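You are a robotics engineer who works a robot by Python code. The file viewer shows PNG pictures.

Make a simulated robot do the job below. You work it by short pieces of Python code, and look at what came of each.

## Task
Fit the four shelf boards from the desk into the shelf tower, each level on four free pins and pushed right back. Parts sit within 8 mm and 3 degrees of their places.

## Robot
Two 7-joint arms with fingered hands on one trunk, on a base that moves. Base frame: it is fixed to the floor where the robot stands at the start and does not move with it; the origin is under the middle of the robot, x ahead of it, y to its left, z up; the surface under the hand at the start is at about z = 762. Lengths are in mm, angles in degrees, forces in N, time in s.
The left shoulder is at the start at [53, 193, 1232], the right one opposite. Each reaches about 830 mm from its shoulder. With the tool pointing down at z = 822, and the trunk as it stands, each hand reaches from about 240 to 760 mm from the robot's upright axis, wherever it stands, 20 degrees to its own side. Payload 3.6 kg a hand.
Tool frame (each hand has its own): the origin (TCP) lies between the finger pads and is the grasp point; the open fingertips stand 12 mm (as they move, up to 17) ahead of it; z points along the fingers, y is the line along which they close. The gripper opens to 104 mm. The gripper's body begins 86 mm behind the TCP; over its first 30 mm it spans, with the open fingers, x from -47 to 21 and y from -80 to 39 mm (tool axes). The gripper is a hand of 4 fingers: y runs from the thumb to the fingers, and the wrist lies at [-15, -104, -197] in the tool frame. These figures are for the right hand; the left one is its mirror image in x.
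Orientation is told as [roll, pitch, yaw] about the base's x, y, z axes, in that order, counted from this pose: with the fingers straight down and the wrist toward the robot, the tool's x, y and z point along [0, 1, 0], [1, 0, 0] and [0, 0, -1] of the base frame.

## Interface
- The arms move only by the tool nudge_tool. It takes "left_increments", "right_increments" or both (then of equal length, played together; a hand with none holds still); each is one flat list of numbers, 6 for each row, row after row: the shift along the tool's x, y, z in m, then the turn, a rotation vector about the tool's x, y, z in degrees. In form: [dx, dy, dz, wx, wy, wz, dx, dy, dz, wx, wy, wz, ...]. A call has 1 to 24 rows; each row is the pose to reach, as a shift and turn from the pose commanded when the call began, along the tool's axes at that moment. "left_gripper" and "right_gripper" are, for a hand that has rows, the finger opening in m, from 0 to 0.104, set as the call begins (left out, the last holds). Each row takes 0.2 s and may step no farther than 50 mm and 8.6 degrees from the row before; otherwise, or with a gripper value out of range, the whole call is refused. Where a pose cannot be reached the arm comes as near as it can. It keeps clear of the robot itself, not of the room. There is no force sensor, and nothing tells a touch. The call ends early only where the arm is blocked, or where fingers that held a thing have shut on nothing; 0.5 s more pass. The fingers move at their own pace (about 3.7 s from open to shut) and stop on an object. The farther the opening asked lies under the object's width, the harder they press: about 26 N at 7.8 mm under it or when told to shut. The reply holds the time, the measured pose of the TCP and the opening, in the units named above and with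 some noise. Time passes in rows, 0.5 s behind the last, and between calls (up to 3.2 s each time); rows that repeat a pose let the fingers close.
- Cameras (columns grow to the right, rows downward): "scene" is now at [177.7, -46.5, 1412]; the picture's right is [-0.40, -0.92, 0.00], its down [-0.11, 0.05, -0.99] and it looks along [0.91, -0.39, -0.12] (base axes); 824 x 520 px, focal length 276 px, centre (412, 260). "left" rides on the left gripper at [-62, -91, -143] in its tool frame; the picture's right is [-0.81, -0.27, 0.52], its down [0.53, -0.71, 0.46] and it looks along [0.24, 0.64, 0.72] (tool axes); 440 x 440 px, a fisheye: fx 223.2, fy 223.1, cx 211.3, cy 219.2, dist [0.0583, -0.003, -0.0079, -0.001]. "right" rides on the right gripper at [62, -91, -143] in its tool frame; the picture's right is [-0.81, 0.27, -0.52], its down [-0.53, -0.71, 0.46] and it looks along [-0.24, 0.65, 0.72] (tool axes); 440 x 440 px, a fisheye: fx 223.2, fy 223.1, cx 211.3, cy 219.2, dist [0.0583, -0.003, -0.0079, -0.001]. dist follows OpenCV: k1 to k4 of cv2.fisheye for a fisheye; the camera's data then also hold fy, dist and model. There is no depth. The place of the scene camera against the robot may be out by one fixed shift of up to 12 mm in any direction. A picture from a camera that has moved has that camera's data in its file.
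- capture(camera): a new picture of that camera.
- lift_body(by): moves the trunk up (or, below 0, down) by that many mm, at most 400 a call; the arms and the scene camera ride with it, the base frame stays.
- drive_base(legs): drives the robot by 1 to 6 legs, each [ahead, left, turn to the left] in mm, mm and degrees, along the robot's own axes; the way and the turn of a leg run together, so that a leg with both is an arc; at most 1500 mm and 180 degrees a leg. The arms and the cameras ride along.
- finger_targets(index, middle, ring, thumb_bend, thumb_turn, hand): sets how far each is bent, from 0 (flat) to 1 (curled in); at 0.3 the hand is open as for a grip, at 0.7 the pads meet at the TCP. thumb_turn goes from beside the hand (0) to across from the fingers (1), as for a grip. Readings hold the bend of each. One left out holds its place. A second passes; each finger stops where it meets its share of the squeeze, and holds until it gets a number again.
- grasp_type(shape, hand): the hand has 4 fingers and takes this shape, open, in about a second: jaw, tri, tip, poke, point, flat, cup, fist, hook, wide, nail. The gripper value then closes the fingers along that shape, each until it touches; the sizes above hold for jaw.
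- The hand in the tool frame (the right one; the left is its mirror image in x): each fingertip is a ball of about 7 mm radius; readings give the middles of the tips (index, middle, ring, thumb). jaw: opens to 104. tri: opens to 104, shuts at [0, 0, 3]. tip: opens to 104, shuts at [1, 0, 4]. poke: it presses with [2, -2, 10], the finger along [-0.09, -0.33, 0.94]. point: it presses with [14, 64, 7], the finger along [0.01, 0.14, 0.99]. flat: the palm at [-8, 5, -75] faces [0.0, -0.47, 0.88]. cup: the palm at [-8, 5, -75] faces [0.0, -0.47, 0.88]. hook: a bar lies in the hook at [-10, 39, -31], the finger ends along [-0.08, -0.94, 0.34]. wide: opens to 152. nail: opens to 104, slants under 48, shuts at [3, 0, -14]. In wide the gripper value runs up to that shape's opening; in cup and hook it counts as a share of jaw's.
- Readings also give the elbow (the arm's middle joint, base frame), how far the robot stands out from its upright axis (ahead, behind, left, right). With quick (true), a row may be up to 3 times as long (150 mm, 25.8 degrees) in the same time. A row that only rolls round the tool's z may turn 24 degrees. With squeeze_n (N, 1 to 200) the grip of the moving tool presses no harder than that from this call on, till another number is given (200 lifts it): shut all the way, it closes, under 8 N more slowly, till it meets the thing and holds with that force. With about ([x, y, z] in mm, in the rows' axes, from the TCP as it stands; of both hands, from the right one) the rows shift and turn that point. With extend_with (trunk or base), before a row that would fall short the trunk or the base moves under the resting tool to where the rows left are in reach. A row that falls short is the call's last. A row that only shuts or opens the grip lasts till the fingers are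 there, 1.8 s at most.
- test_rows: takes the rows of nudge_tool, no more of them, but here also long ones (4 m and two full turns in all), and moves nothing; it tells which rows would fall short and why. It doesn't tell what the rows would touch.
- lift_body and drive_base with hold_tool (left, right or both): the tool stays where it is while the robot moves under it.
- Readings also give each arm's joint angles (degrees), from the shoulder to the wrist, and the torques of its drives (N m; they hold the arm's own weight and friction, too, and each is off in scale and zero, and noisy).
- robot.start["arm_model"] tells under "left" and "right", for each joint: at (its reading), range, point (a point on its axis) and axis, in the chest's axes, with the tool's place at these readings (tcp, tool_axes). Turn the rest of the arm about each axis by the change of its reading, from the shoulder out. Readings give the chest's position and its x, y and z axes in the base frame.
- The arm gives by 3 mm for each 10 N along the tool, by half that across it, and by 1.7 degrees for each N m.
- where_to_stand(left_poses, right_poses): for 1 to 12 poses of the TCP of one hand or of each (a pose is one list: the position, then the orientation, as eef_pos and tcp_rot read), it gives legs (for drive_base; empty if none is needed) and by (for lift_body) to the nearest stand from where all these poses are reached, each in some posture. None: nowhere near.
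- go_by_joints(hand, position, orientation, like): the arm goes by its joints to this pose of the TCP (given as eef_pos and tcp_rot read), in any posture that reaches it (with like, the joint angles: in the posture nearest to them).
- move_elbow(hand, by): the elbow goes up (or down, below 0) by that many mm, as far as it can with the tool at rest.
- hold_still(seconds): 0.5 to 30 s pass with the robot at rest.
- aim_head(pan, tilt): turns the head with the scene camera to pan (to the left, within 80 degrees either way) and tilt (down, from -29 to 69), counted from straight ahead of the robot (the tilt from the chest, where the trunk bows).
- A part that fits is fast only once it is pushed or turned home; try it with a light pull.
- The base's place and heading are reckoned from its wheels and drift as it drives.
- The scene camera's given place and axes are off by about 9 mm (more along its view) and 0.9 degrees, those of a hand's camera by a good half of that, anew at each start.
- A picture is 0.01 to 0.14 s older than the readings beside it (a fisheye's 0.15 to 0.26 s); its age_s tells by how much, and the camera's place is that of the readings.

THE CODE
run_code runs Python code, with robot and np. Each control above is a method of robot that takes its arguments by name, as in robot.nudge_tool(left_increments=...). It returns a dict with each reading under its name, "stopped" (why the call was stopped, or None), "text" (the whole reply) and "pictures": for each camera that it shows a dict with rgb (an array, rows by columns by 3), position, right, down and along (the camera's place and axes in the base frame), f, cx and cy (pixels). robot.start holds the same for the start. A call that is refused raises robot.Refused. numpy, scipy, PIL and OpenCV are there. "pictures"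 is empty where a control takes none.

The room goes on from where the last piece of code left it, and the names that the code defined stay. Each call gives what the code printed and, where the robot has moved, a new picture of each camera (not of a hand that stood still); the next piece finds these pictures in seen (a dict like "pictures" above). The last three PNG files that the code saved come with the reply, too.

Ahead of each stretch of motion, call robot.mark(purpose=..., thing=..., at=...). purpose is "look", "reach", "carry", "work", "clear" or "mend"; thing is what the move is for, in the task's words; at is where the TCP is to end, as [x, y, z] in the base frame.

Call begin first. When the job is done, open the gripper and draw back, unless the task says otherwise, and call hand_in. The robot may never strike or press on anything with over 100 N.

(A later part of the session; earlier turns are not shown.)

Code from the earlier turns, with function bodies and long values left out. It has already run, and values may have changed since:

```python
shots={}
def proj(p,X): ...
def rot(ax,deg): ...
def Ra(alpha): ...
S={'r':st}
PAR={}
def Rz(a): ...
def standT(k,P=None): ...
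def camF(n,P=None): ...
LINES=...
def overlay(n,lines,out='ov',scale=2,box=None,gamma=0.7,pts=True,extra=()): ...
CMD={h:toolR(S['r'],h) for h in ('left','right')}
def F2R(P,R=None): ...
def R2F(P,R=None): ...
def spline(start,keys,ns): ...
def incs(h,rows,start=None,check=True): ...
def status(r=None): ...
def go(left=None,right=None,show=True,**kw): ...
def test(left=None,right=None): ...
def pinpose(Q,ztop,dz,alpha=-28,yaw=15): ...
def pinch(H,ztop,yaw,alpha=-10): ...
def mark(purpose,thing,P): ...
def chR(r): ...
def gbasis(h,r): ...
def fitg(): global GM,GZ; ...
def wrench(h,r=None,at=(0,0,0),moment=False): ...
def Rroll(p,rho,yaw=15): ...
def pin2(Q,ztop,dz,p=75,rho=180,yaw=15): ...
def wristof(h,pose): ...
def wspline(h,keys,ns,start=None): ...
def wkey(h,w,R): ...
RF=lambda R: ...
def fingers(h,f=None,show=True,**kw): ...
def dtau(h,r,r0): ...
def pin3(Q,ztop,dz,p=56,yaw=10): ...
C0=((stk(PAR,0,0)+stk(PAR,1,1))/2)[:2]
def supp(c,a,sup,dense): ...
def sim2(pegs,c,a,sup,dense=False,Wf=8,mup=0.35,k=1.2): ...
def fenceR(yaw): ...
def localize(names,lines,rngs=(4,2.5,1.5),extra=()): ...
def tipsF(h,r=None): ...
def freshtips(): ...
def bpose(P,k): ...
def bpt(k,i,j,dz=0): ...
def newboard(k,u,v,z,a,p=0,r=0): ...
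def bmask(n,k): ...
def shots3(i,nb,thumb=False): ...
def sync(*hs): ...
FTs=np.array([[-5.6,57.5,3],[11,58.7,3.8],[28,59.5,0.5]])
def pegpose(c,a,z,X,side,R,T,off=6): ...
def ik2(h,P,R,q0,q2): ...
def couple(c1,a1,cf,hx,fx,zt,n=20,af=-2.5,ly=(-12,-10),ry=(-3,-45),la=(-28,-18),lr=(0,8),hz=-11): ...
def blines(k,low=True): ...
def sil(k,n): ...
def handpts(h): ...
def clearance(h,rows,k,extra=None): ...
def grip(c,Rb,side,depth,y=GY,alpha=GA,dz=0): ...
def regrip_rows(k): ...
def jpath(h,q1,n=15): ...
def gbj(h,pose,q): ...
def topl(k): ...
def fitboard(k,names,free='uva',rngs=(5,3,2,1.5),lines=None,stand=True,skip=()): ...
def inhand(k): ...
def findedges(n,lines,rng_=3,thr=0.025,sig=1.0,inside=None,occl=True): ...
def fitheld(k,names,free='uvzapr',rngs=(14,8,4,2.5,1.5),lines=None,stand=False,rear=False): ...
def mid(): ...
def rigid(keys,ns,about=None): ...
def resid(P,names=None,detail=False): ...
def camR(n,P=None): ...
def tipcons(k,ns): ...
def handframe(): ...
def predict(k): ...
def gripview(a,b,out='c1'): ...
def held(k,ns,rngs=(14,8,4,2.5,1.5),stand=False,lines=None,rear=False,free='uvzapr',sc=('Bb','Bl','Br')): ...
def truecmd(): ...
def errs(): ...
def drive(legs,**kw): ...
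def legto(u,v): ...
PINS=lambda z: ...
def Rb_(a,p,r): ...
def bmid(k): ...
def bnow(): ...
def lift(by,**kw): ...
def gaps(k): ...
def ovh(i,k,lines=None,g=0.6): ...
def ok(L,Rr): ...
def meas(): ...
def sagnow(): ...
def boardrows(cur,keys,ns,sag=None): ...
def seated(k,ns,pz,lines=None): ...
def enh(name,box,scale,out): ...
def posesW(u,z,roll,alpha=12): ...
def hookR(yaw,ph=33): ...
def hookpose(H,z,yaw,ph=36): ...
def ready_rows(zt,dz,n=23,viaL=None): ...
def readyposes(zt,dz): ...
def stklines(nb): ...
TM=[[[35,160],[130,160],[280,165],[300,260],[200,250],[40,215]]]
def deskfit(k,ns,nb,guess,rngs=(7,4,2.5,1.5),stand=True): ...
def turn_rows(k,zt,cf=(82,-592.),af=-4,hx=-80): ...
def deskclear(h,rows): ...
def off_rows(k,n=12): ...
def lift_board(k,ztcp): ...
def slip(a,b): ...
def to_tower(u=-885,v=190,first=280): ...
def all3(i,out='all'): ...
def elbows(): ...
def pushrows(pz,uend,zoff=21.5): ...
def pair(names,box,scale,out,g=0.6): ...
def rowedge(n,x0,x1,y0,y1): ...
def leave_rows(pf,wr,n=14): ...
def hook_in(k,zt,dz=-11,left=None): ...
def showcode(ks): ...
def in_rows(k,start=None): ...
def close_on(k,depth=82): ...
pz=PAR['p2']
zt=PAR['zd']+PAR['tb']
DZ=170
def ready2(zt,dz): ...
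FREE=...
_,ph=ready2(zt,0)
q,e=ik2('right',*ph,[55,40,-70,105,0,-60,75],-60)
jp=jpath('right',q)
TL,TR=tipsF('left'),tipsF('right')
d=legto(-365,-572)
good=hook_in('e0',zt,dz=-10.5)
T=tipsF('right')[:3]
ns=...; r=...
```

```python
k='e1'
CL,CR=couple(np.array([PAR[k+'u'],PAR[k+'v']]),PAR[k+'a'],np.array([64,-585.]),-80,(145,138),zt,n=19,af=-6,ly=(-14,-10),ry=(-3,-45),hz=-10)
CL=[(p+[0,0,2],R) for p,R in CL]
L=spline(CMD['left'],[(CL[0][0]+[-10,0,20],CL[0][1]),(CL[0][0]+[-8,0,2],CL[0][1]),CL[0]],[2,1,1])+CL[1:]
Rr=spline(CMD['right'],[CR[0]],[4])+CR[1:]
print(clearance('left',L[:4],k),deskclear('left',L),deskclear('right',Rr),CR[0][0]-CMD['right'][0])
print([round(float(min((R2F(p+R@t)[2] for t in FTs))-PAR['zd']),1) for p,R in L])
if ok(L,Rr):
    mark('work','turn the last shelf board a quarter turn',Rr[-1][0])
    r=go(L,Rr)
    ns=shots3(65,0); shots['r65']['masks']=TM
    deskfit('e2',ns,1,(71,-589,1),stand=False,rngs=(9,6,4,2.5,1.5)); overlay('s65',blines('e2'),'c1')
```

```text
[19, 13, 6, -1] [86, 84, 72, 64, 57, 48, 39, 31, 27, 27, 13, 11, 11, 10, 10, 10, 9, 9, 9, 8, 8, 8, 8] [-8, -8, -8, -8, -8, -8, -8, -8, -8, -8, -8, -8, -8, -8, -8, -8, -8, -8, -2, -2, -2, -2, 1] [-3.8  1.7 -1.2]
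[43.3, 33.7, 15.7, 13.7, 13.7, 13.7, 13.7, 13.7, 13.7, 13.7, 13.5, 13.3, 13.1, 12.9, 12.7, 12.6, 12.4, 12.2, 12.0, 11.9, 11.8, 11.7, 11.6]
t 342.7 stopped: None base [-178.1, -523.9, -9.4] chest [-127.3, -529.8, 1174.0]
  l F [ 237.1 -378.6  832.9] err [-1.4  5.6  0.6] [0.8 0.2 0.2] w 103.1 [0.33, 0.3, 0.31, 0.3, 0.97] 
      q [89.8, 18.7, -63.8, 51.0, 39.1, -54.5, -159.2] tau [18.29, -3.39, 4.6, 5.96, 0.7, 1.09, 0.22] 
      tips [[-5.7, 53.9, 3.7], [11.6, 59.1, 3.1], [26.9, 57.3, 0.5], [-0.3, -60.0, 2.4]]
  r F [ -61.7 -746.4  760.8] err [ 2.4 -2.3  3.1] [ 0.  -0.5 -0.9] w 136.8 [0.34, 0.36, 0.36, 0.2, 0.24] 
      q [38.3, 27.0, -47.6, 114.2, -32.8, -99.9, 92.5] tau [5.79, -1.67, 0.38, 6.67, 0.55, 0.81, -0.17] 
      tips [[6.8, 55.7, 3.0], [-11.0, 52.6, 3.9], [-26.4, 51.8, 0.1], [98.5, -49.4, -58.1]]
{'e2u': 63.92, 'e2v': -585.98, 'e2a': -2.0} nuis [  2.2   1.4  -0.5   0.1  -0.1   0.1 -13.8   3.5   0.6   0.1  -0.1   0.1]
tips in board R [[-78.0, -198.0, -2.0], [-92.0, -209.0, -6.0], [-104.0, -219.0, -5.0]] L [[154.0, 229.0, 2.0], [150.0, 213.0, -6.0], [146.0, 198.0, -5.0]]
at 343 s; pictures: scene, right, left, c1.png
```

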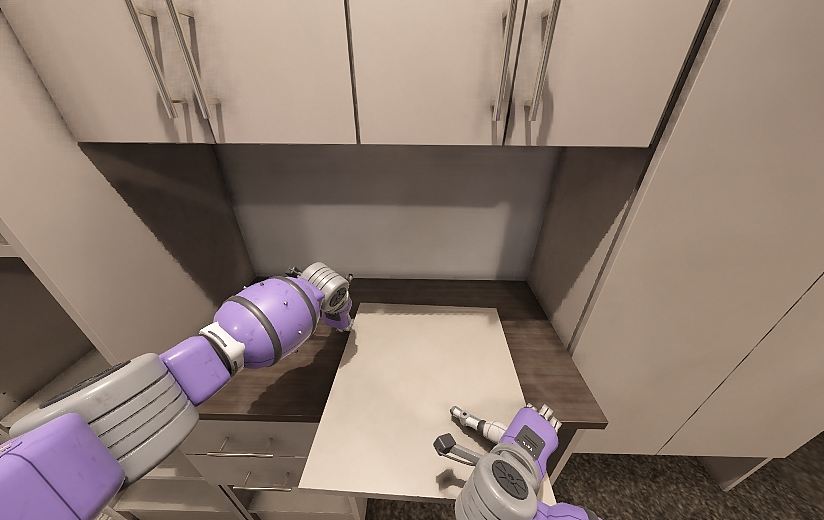

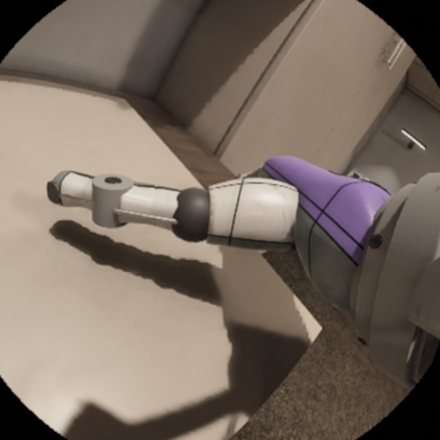

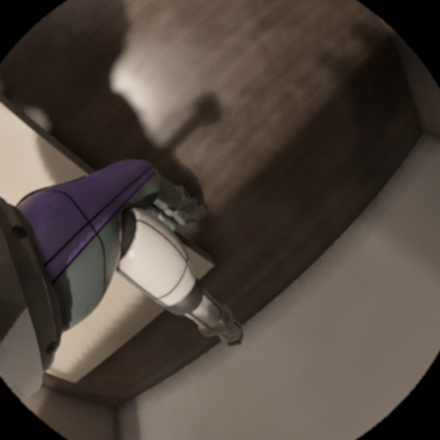

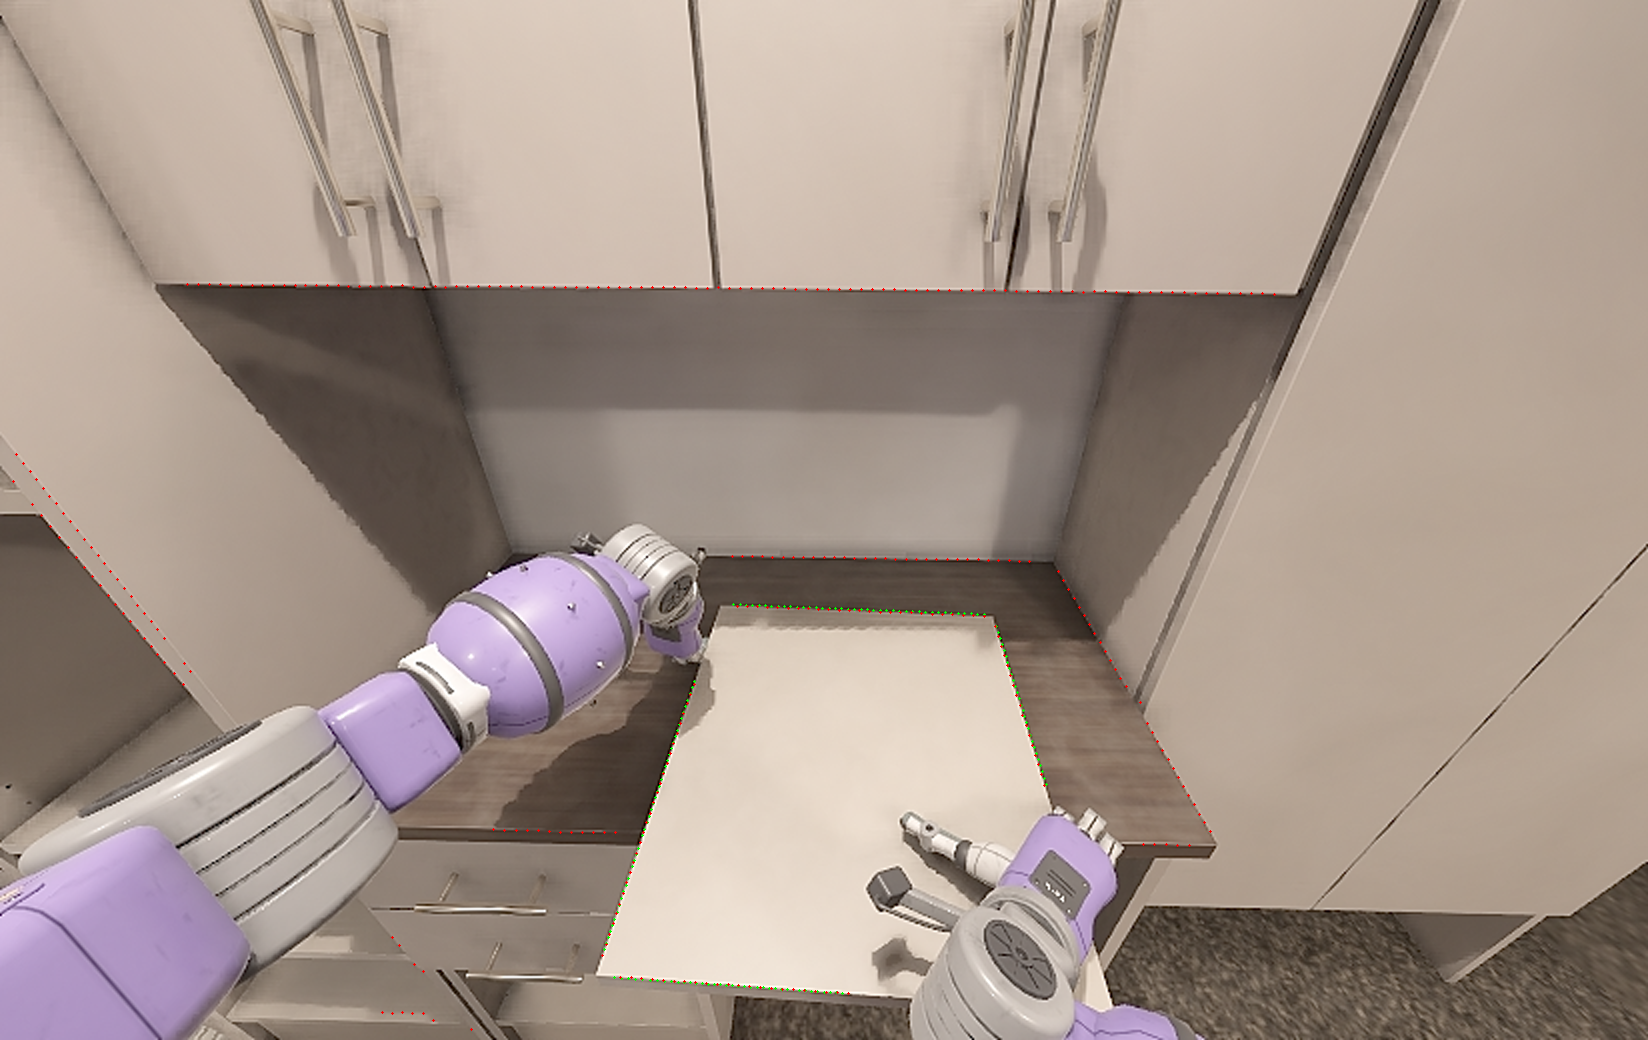

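```python
L,Rr,preL,preR=off_rows('e2',n=13)
P0,R0_=CMD['left']
L=spline(CMD['left'],[(P0+[-12,28,12],R0_),(np.array([preL[0][0]+48,preL[0][1],PAR['zd']+82]),RF(Ra(2))),preL],[1,9,3])
dl,dr=deskclear('left',L),deskclear('right',Rr); print(dl,dr,clearance('left',L,'e2'),clearance('right',Rr,'e2'))
if ok(L,Rr) and min(dl)>8:
    mark('reach','front edge of the last shelf board',grip(*bpose(PAR,'e2'),-1,82)[0])
    r=go(L,Rr,left_gripper=0.056,right_gripper=0.056); FREE+=[('left',r),('right',r)]
    ns=shots3(66,0); newboard('e3',PAR['e2u'],PAR['e2v'],zt,PAR['e2a']); fitboard('e3',ns,stand=False,rngs=(3,2,1.5))
    overlay('s66',{**blines('e3'),'x':sil('e3','s66')['Bf']},'c1',4,(270,280,600,519),pts=False)
    sync(); L,Rr=in_rows('e3'); print(clearance('right',Rr,'e3'),deskclear('right',Rr),deskclear('left',L),ok(L,Rr))
```

```text
[20, 18, 16, 14, 13, 11, 10, 8, 25, 42, 42, 44, 56] [40, 63, 62, 63, 65, 66, 65, 63, 61, 61, 64, 73, 87] [16, 22, 26, 28, 30, 30, 30, 29, 27, 25, 24, 26, 36] [-8, 13, 13, 14, 14, 13, 12, 17, 27, 41, 50, 53, 56]
at 343 s; pictures: scene
```

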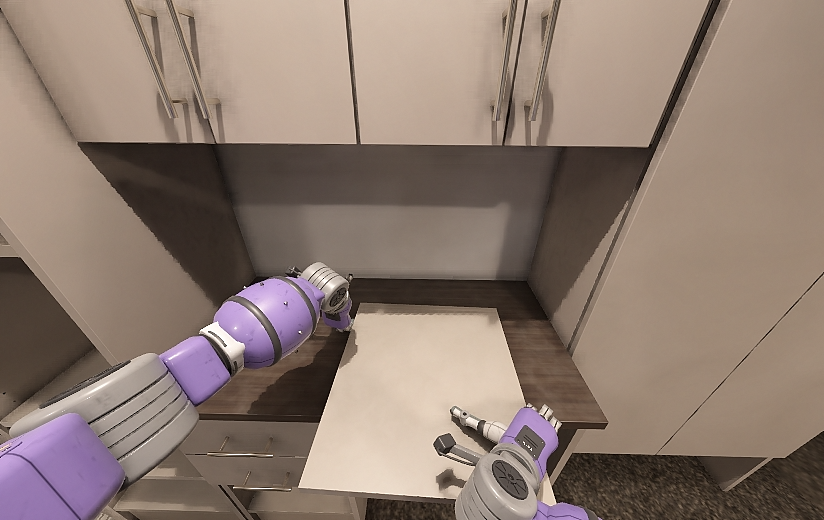

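```python
L=spline(CMD['left'],[(P0+[-12,28,12],R0_),(np.array([preL[0][0]+48,preL[0][1],PAR['zd']+87]),RF(Ra(2))),preL],[1,9,3])
dl=deskclear('left',L); print(dl)
if ok(L,Rr) and min(dl)>8:
    mark('reach','front edge of the last shelf board',grip(*bpose(PAR,'e2'),-1,82)[0])
    r=go(L,Rr,left_gripper=0.056,right_gripper=0.056); FREE+=[('left',r),('right',r)]
    ns=shots3(66,0); newboard('e3',PAR['e2u'],PAR['e2v'],zt,PAR['e2a']); fitboard('e3',ns,stand=False,rngs=(3,2,1.5))
    overlay('s66',{**blines('e3'),'x':sil('e3','s66')['Bf']},'c1',4,(270,280,600,519),pts=False)
    sync(); L,Rr=in_rows('e3'); print(clearance('right',Rr,'e3'),deskclear('right',Rr),deskclear('left',L),ok(L,Rr))
```

```text
[20, 19, 18, 17, 15, 14, 13, 13, 28, 46, 45, 44, 56]
t 346.0 stopped: None base [-178.0, -523.9, -9.4] chest [-126.6, -529.8, 1173.5]
  l F [ -98.7 -319.4  770.6] err [ 1.8 -1.4  0.1] [ 0.1 -0.2  0.1] w 55.7 [0.48, 0.49, 0.49, 0.49, 1.0] 
      q [28.8, 59.6, -58.8, 120.3, -38.3, -52.1, -84.7] tau [5.15, 7.25, 3.78, 5.41, -0.61, -0.26, 0.05] 
      tips [[-5.6, 35.6, 4.3], [10.4, 35.4, 4.5], [27.5, 34.5, -0.8], [0.5, -35.6, 2.9]]
  r F [-146.8 -852.2  800.9] err [0.2 3.9 3. ] [-0.   0.  -0.1] w 55.5 [0.49, 0.49, 0.48, 0.49, 1.0] 
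      q [25.5, 80.7, -51.5, 138.5, -25.3, -61.6, 71.8] tau [4.52, 13.28, 3.59, 4.96, -0.61, -0.16, 0.05] 
      tips [[6.0, 35.3, 4.4], [-11.1, 35.0, 2.5], [-27.5, 35.2, 0.5], [0.1, -36.1, 2.9]]
cost 53 n 258 e3u 64.99±0.25, e3v -584.86±0.28, e3a -1.87±0.09
[56, 54, 51, 48, 46, 45, 41, 36, 31, 27, 24, 23, 24, 26, 29, 32, 35, 38, 40, 41, 27, 5, 1, -2] [88, 88, 87, 87, 87, 85, 83, 82, 80, 78, 76, 74, 72, 71, 71, 72, 73, 74, 75, 73, 72, 67, 61, 55] [54, 54, 55, 55, 55, 55, 55, 55, 55, 55, 55, 55, 55, 54, 54, 54, 53, 53, 52, 51, 50, 49, 48, 47] True
at 346 s; pictures: scene, right, left, c1.png
```

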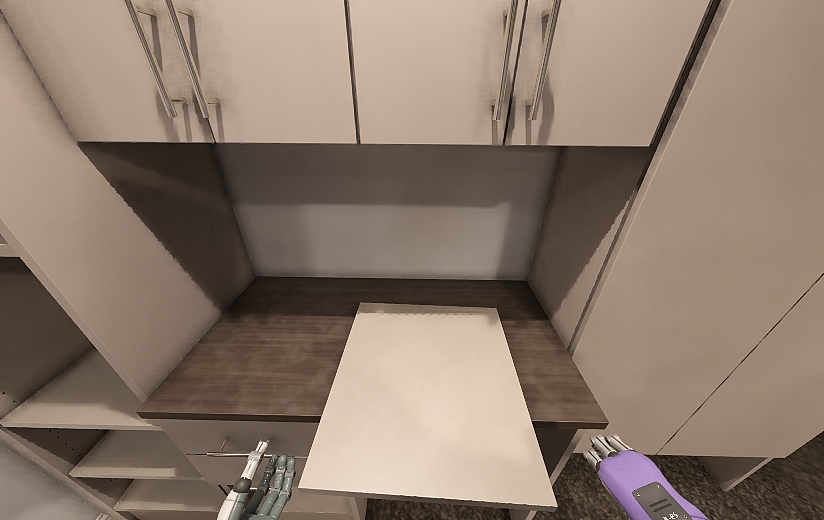

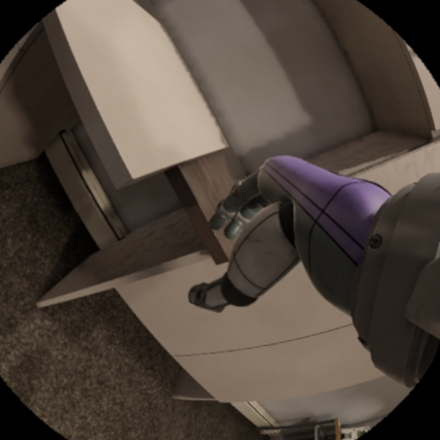

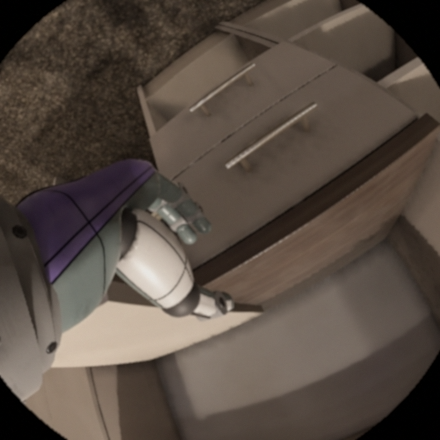

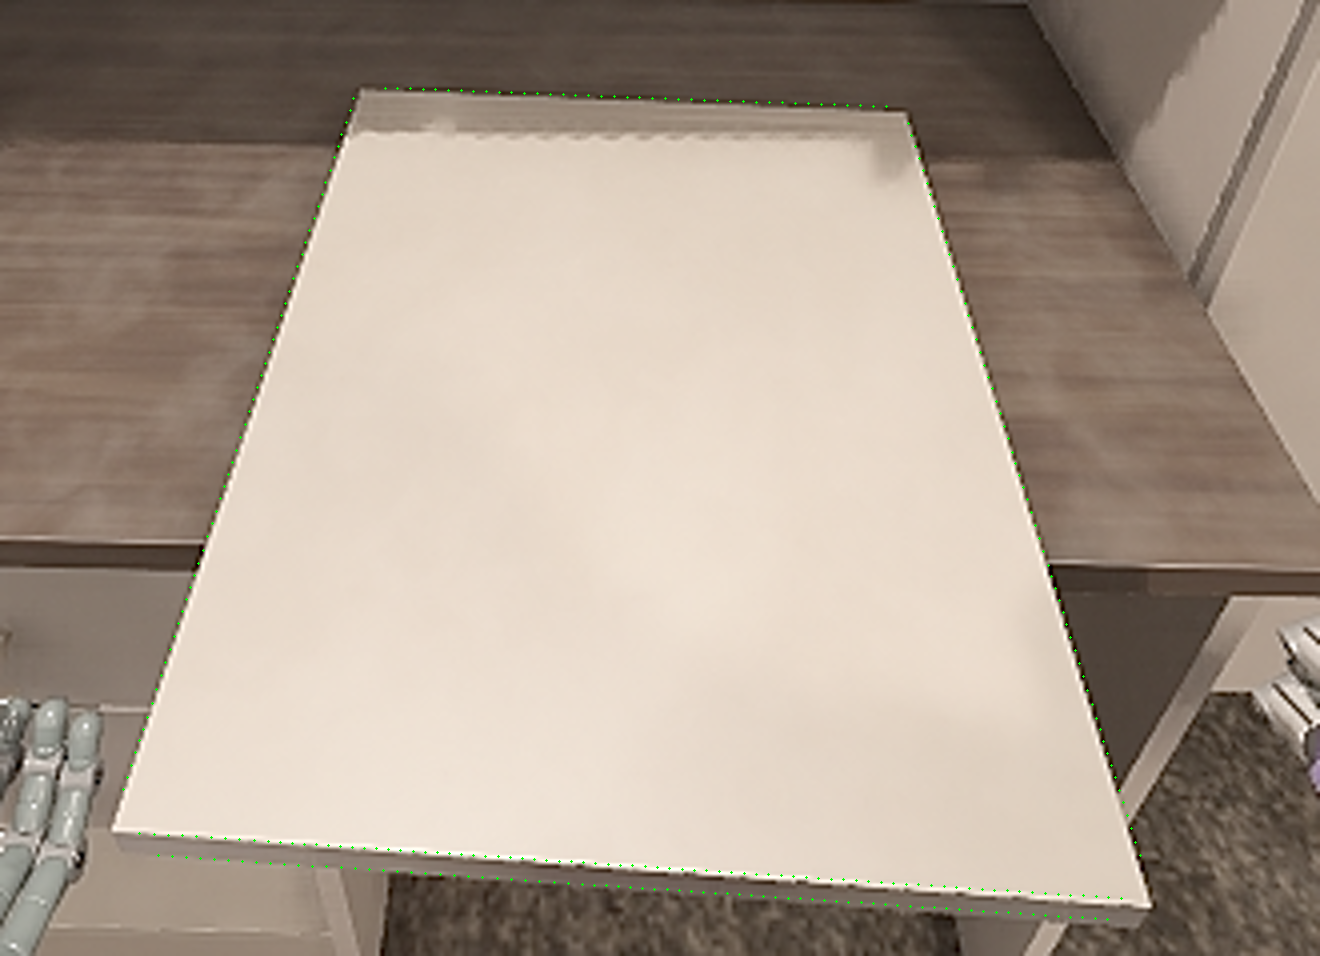

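```python
truecmd(); errs()
L,Rr=in_rows('e3')
def close_on(k,depth=82):
    c,Rb=bpose(PAR,k)
    L=spline(CMD['left'],[grip(c,Rb,1,depth)],[3]); Rr=spline(CMD['right'],[grip(c,Rb,-1,depth)],[3])
    print(deskclear('left',L),deskclear('right',Rr))
    if not ok(L,Rr): return False
    r=go(L+L[-1:]*3,Rr+Rr[-1:]*3,left_gripper=0.014,right_gripper=0.014); print(wrench('left',moment=True),wrench('right',moment=True)); return True
if ok(L,Rr):
    r=go(L,Rr); FREE+=[('left',r),('right',r)]
    sync()
    if not r['stopped'] and close_on('e3'):
        ns=shots3(67,0); gripview(53,67)
```

```text
left err [ 1.8 -1.2 -0.2] [ 0.1 -0.2  0.1]
right err [0.3 4.2 3. ] [-0.   0.  -0.1]
t 351.3 stopped: None base [-178.1, -523.9, -9.4] chest [-127.0, -530.0, 1173.6]
  l F [ -89.5 -459.1  771.3] err [2.1 0.5 0.8] [ 0.1 -0.2  0.1] w 55.7 [0.48, 0.49, 0.49, 0.49, 1.0] 
      q [33.9, 34.9, -64.5, 116.8, -38.1, -66.2, -101.4] tau [5.34, 2.48, 3.0, 6.39, -0.75, 0.14, 0.12] 
      tips [[-5.6, 35.6, 4.3], [10.4, 35.4, 4.5], [27.5, 34.5, -0.8], [0.5, -35.6, 2.9]]
  r F [ -95.4 -699.   768.2] err [ 4.2  0.5 -2.3] [-0.1 -0.2 -0.1] w 55.5 [0.49, 0.49, 0.48, 0.49, 1.0] 
      q [41.4, 42.9, -75.1, 118.7, -37.3, -74.1, -88.1] tau [5.78, 5.81, 2.73, 6.95, -0.69, 0.09, 0.04] 
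      tips [[6.0, 35.3, 4.4], [-11.1, 35.0, 2.5], [-27.5, 35.2, 0.5], [0.1, -36.1, 2.9]]
[38, 30, 23] [45, 38, 31]
t 353.0 stopped: None base [-178.1, -523.9, -9.4] chest [-128.0, -531.0, 1174.8]
  l F [ -69.7 -462.7  772. ] err [-2.  -2.2  1.5] [-0.3  0.8  0.1] w 21.8 [0.66, 0.65, 0.64, 0.61, 1.0] 
      q [36.8, 33.8, -63.3, 115.0, -33.5, -65.3, -103.2] tau [5.9, 2.22, 3.04, 3.75, -0.01, -0.01, 0.22] 
      tips [[-6.5, 13.8, 2.0], [11.0, 15.6, 1.3], [26.8, 15.6, 1.0], [-1.2, -14.2, 0.6]]
  r F [ -81.6 -700.2  772.7] err [-6.1  0.3  2.2] [-0.   0.5 -0.1] w 20.8 [0.65, 0.65, 0.64, 0.61, 1.0] 
      q [43.3, 42.9, -73.9, 118.4, -33.8, -73.2, -89.8] tau [6.37, 5.16, 2.91, 5.41, -0.45, 0.07, 0.05] 
      tips [[5.9, 15.1, 3.4], [-10.7, 15.7, 3.2], [-27.7, 14.3, 1.6], [1.7, -14.0, 0.5]]
[-4.6  0.6  6.4  0.   0.2 -0.2] [-3.2 -0.4  1.8  0.  -0.2  0.2]
at 353 s; pictures: scene, right, left, c1.png
```

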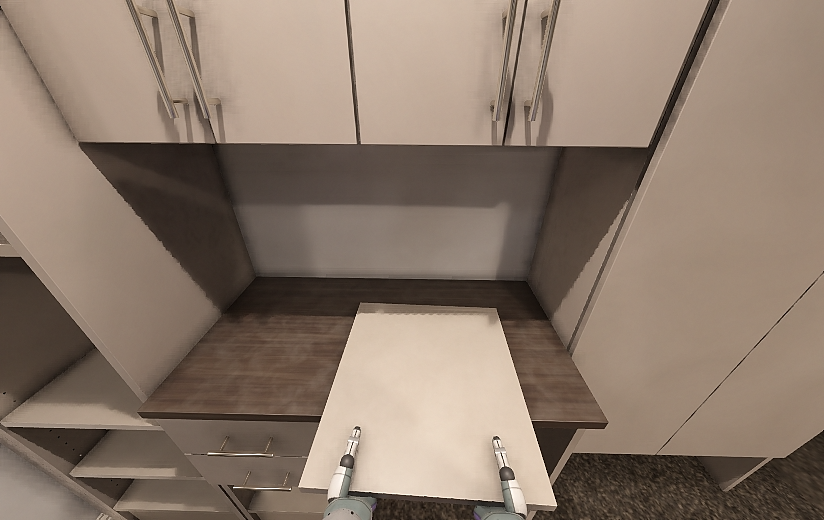

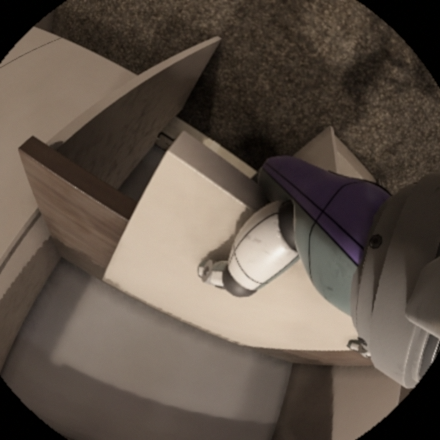

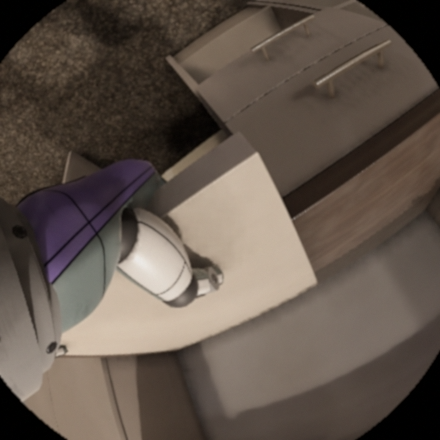

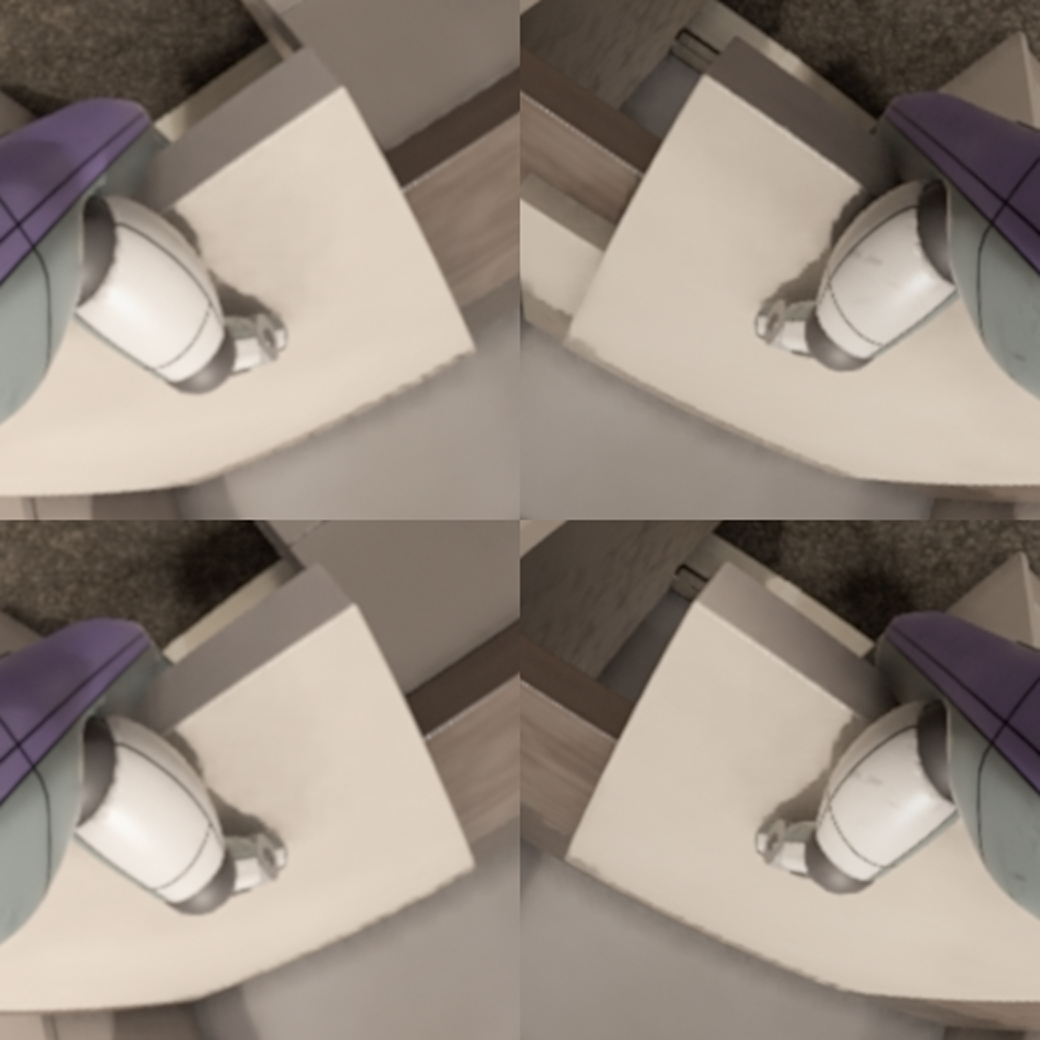

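```python
truecmd(); errs(); pz=PAR['p3']
print([j['range'] for j in robot.start['arm_model']['right']['joints']] if 'joints' in robot.start['arm_model']['right'] else robot.start['arm_model']['right'].keys())
for x,z,roll,al in ((490,985,-18,13),(510,985,-18,13),(530,985,-18,13),(550,985,-18,13),(780,985,-18,13),(800,900,0,6)):
    o=[]
    for h,sg,q0,q3 in (('left',1,[37,40,-47,131,-29,-57,-100],-55),('right',-1,[58,31,-65,137,-34,-100,-131],-70)):
        Rr_=rot('x',roll); q,e=ik2(h,np.array([x,0,z])+Rr_@[0,sg*120,0],Rr_@Ra(al),q0,q3); o.append(q.round().tolist())
    print(x,z,o)
print(mid())
```

```text
left err [-0.4 -1.5  2.2] [-0.2  0.6  0.2]
right err [-1.9  0.3  0.3] [-0.1  0.3 -0.1]
dict_keys(['at', 'range', 'point', 'axis', 'slides', 'tcp', 'tool_axes'])
490 985 [[48.0, 40.0, -55.0, 138.0, -17.0, -75.0, -99.0], [74.0, 37.0, -70.0, 142.0, -11.0, -107.0, -125.0]]
510 985 [[51.0, 40.0, -55.0, 134.0, -15.0, -74.0, -99.0], [76.0, 38.0, -70.0, 139.0, -9.0, -104.0, -123.0]]
530 985 [[54.0, 39.0, -55.0, 131.0, -12.0, -72.0, -99.0], [78.0, 38.0, -70.0, 135.0, -6.0, -101.0, -123.0]]
550 985 [[57.0, 38.0, -55.0, 127.0, -10.0, -70.0, -99.0], [80.0, 38.0, -70.0, 131.0, -5.0, -98.0, -122.0]]
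780 985 [[82.0, 19.0, -55.0, 69.0, 6.0, -40.0, -111.0], [96.0, 21.0, -70.0, 74.0, 6.0, -61.0, -129.0]]
800 900 [[85.0, 12.0, -55.0, 53.0, 7.0, -42.0, -130.0], [91.0, 16.0, -70.0, 54.0, 13.0, -41.0, -119.0]]
[449.3 -24.5 771.1]
at 353 s; pictures: scene
```

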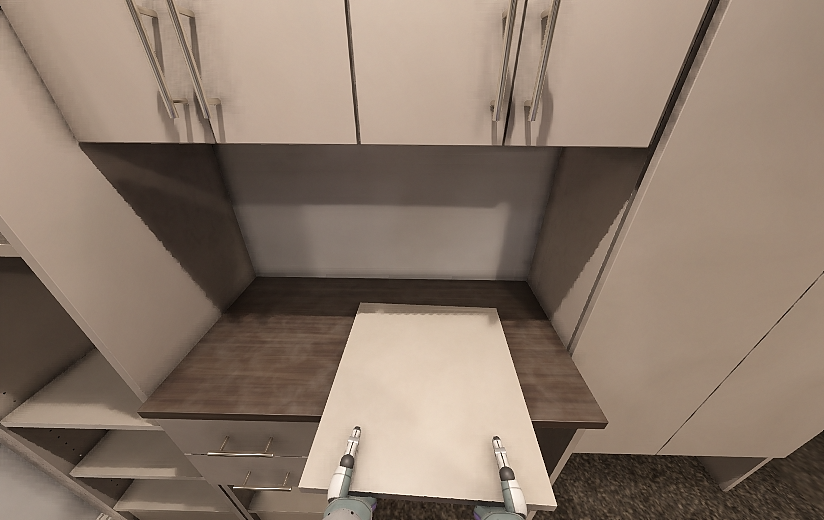

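```python
print(robot.start['arm_model']['right']['range'])
mark('carry','last shelf board to the remaining free pins',F2R([70,195,pz+14]))
m=mid(); yaw=PAR['e3a']-PAR['a'+S['stand']]
L,Rr=rigid([([0,0,20],rot('y',-10.5)),([492-m[0],-m[1],955-m[2]],rot('x',-17)@Rz(-yaw-1.5)@rot('y',-10))],[5,8])
if ok(L,Rr):
    r=go(L,Rr)
    ns=shots3(68,0); predict('e4'); held('e4',ns,rear=True,rngs=(6,4,2.5,1.5)); gaps('e4'); gripview(54,68); elbows()
```

```text
[[-66.0, 170.0], [-23.0, 147.0], [-147.0, 147.0], [2.0, 144.0], [-164.0, 164.0], [-115.0, 115.0], [-172.0, 172.0]]
t 356.1 stopped: None base [-178.1, -523.8, -9.4] chest [-126.1, -531.9, 1175.9]
  l F [ -29.6 -441.2  917.6] err [-0.2 -0.  -2.3] [ 0.5  2.8 -0.7] w 23.8 [0.61, 0.61, 0.6, 0.63, 1.0] 
      q [44.2, 39.9, -54.3, 133.1, -21.0, -68.6, -99.8] tau [15.64, 2.61, 10.24, 9.48, -4.26, 1.57, 0.13] 
      tips [[-7.3, 20.3, 4.4], [10.9, 19.9, 2.9], [28.5, 19.5, 0.8], [-1.3, -10.4, 0.2]]
  r F [ -33.2 -670.2  988.6] err [ 1.8  0.  -1.5] [-0.5  2.5 -0.8] w 22.4 [0.6, 0.6, 0.6, 0.63, 1.0] 
      q [62.1, 35.7, -66.2, 139.2, -21.4, -102.0, -127.1] tau [14.48, 1.39, 6.14, 9.7, -3.85, 1.32, 0.29] 
      tips [[4.1, 20.0, 3.9], [-11.5, 20.0, 3.1], [-27.0, 19.6, 1.2], [0.9, -10.3, -0.4]]
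{'e4u': 101.22, 'e4v': -552.56, 'e4z': 964.93, 'e4a': 0.52, 'e4p': -3.88, 'e4r': -17.42} nuis [-5.4  0.7 -2.8 -0.1 -0.1  0.  -3.3 -0.4 -2.   0.  -0.2  0.1]
  left TCP in board [ 80.4 120.2  -5.1] alpha 9.3
  right TCP in board [  81.6 -120.7   -5.3] alpha 9.6
 rear: u 323.0/318.5  gap left 755.6 right -741.1  underside z 903.2/1018.8
 front: u -113.4/-117.9  gap left 759.5 right -745.0  underside z 873.6/989.2
left_elbow [154.8 374.7 922.9] F [-375.1 -186.1  922.9]
right_elbow [ 231.8 -352.1  950.5] F [-287.  -911.7  950.5]
at 356 s; pictures: scene, right, left, c1.png
```

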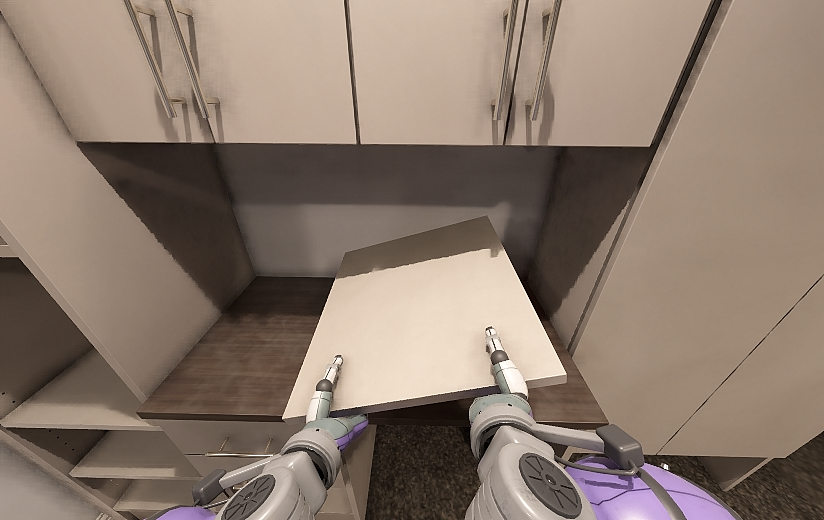

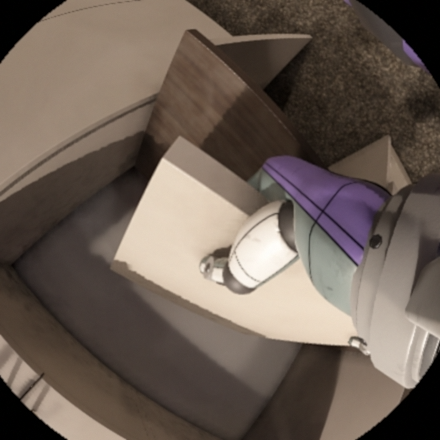

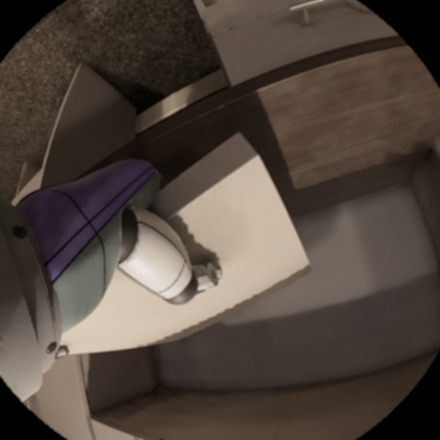

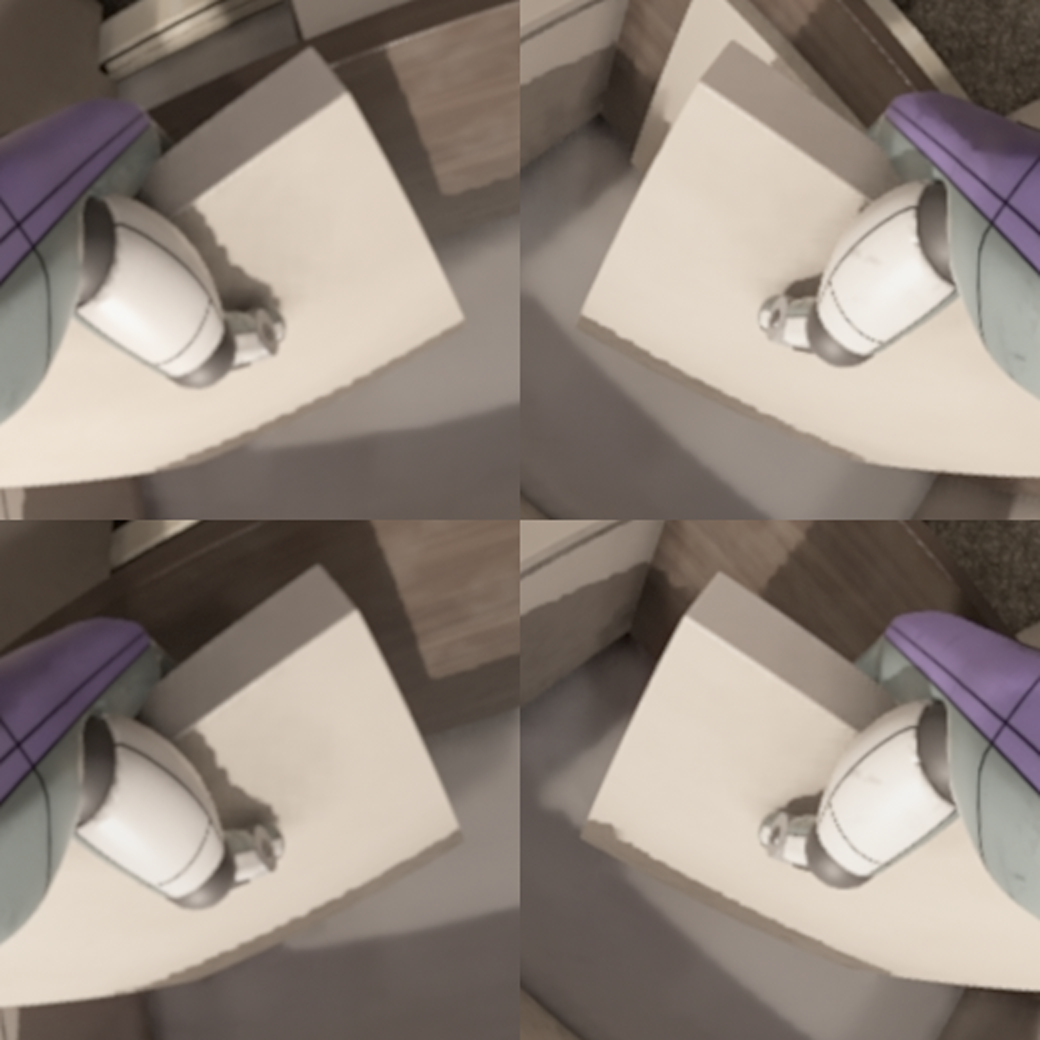

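```python
SAG=sagnow()
a=PAR['a'+S['stand']]; o,B=standT(S['stand']); d1=Rz(-a/2)@np.array([-912-o[0],260,0])
r=drive([[d1[0],d1[1],-a],[0,190-o[1]-260,0]])
ns=shots3(69,0); predict('e5'); held('e5',ns,rear=True,stand=True,rngs=(8,6,4,2.5,1.5)); gaps('e5'); gripview(68,69); elbows(); print(S['r']['stands out'])
overlay('s69',{**LINES,**blines('e5')},'c2',3,(240,40,620,470))
```

```text
stand S14 [-945.6, 178.8, 2.5]
{'uS14': -945.27, 'vS14': 174.82, 'aS14': 2.15, 'e5u': -313.29, 'e5v': 197.02, 'e5z': 965.43, 'e5a': 1.69, 'e5p': -4.27, 'e5r': -17.42} nuis [ 0.1  1.5 -3.9 -0.  -0.1  0.3  0.2  0.1 -2.3 -0.1 -0.   0.5]
  left TCP in board [ 86.9 120.1  -4.9] alpha 8.9
  right TCP in board [  83.4 -121.7   -6.1] alpha 9.2
 rear: u -94.9/-92.6  gap left 1.5 right 12.9  underside z 905.2/1020.8
 front: u -530.8/-528.6  gap left 14.3 right 0.1  underside z 872.7/988.2
left_elbow [161.2 372.8 926.6] F [-798.2  553.4  926.6]
right_elbow [ 231.6 -352.7  949.7] F [-700.6 -169.   949.7]
[517.0, 260.0, 449.0, 425.0]
at 363 s; pictures: scene, right, left, c1.png, c2.png
```

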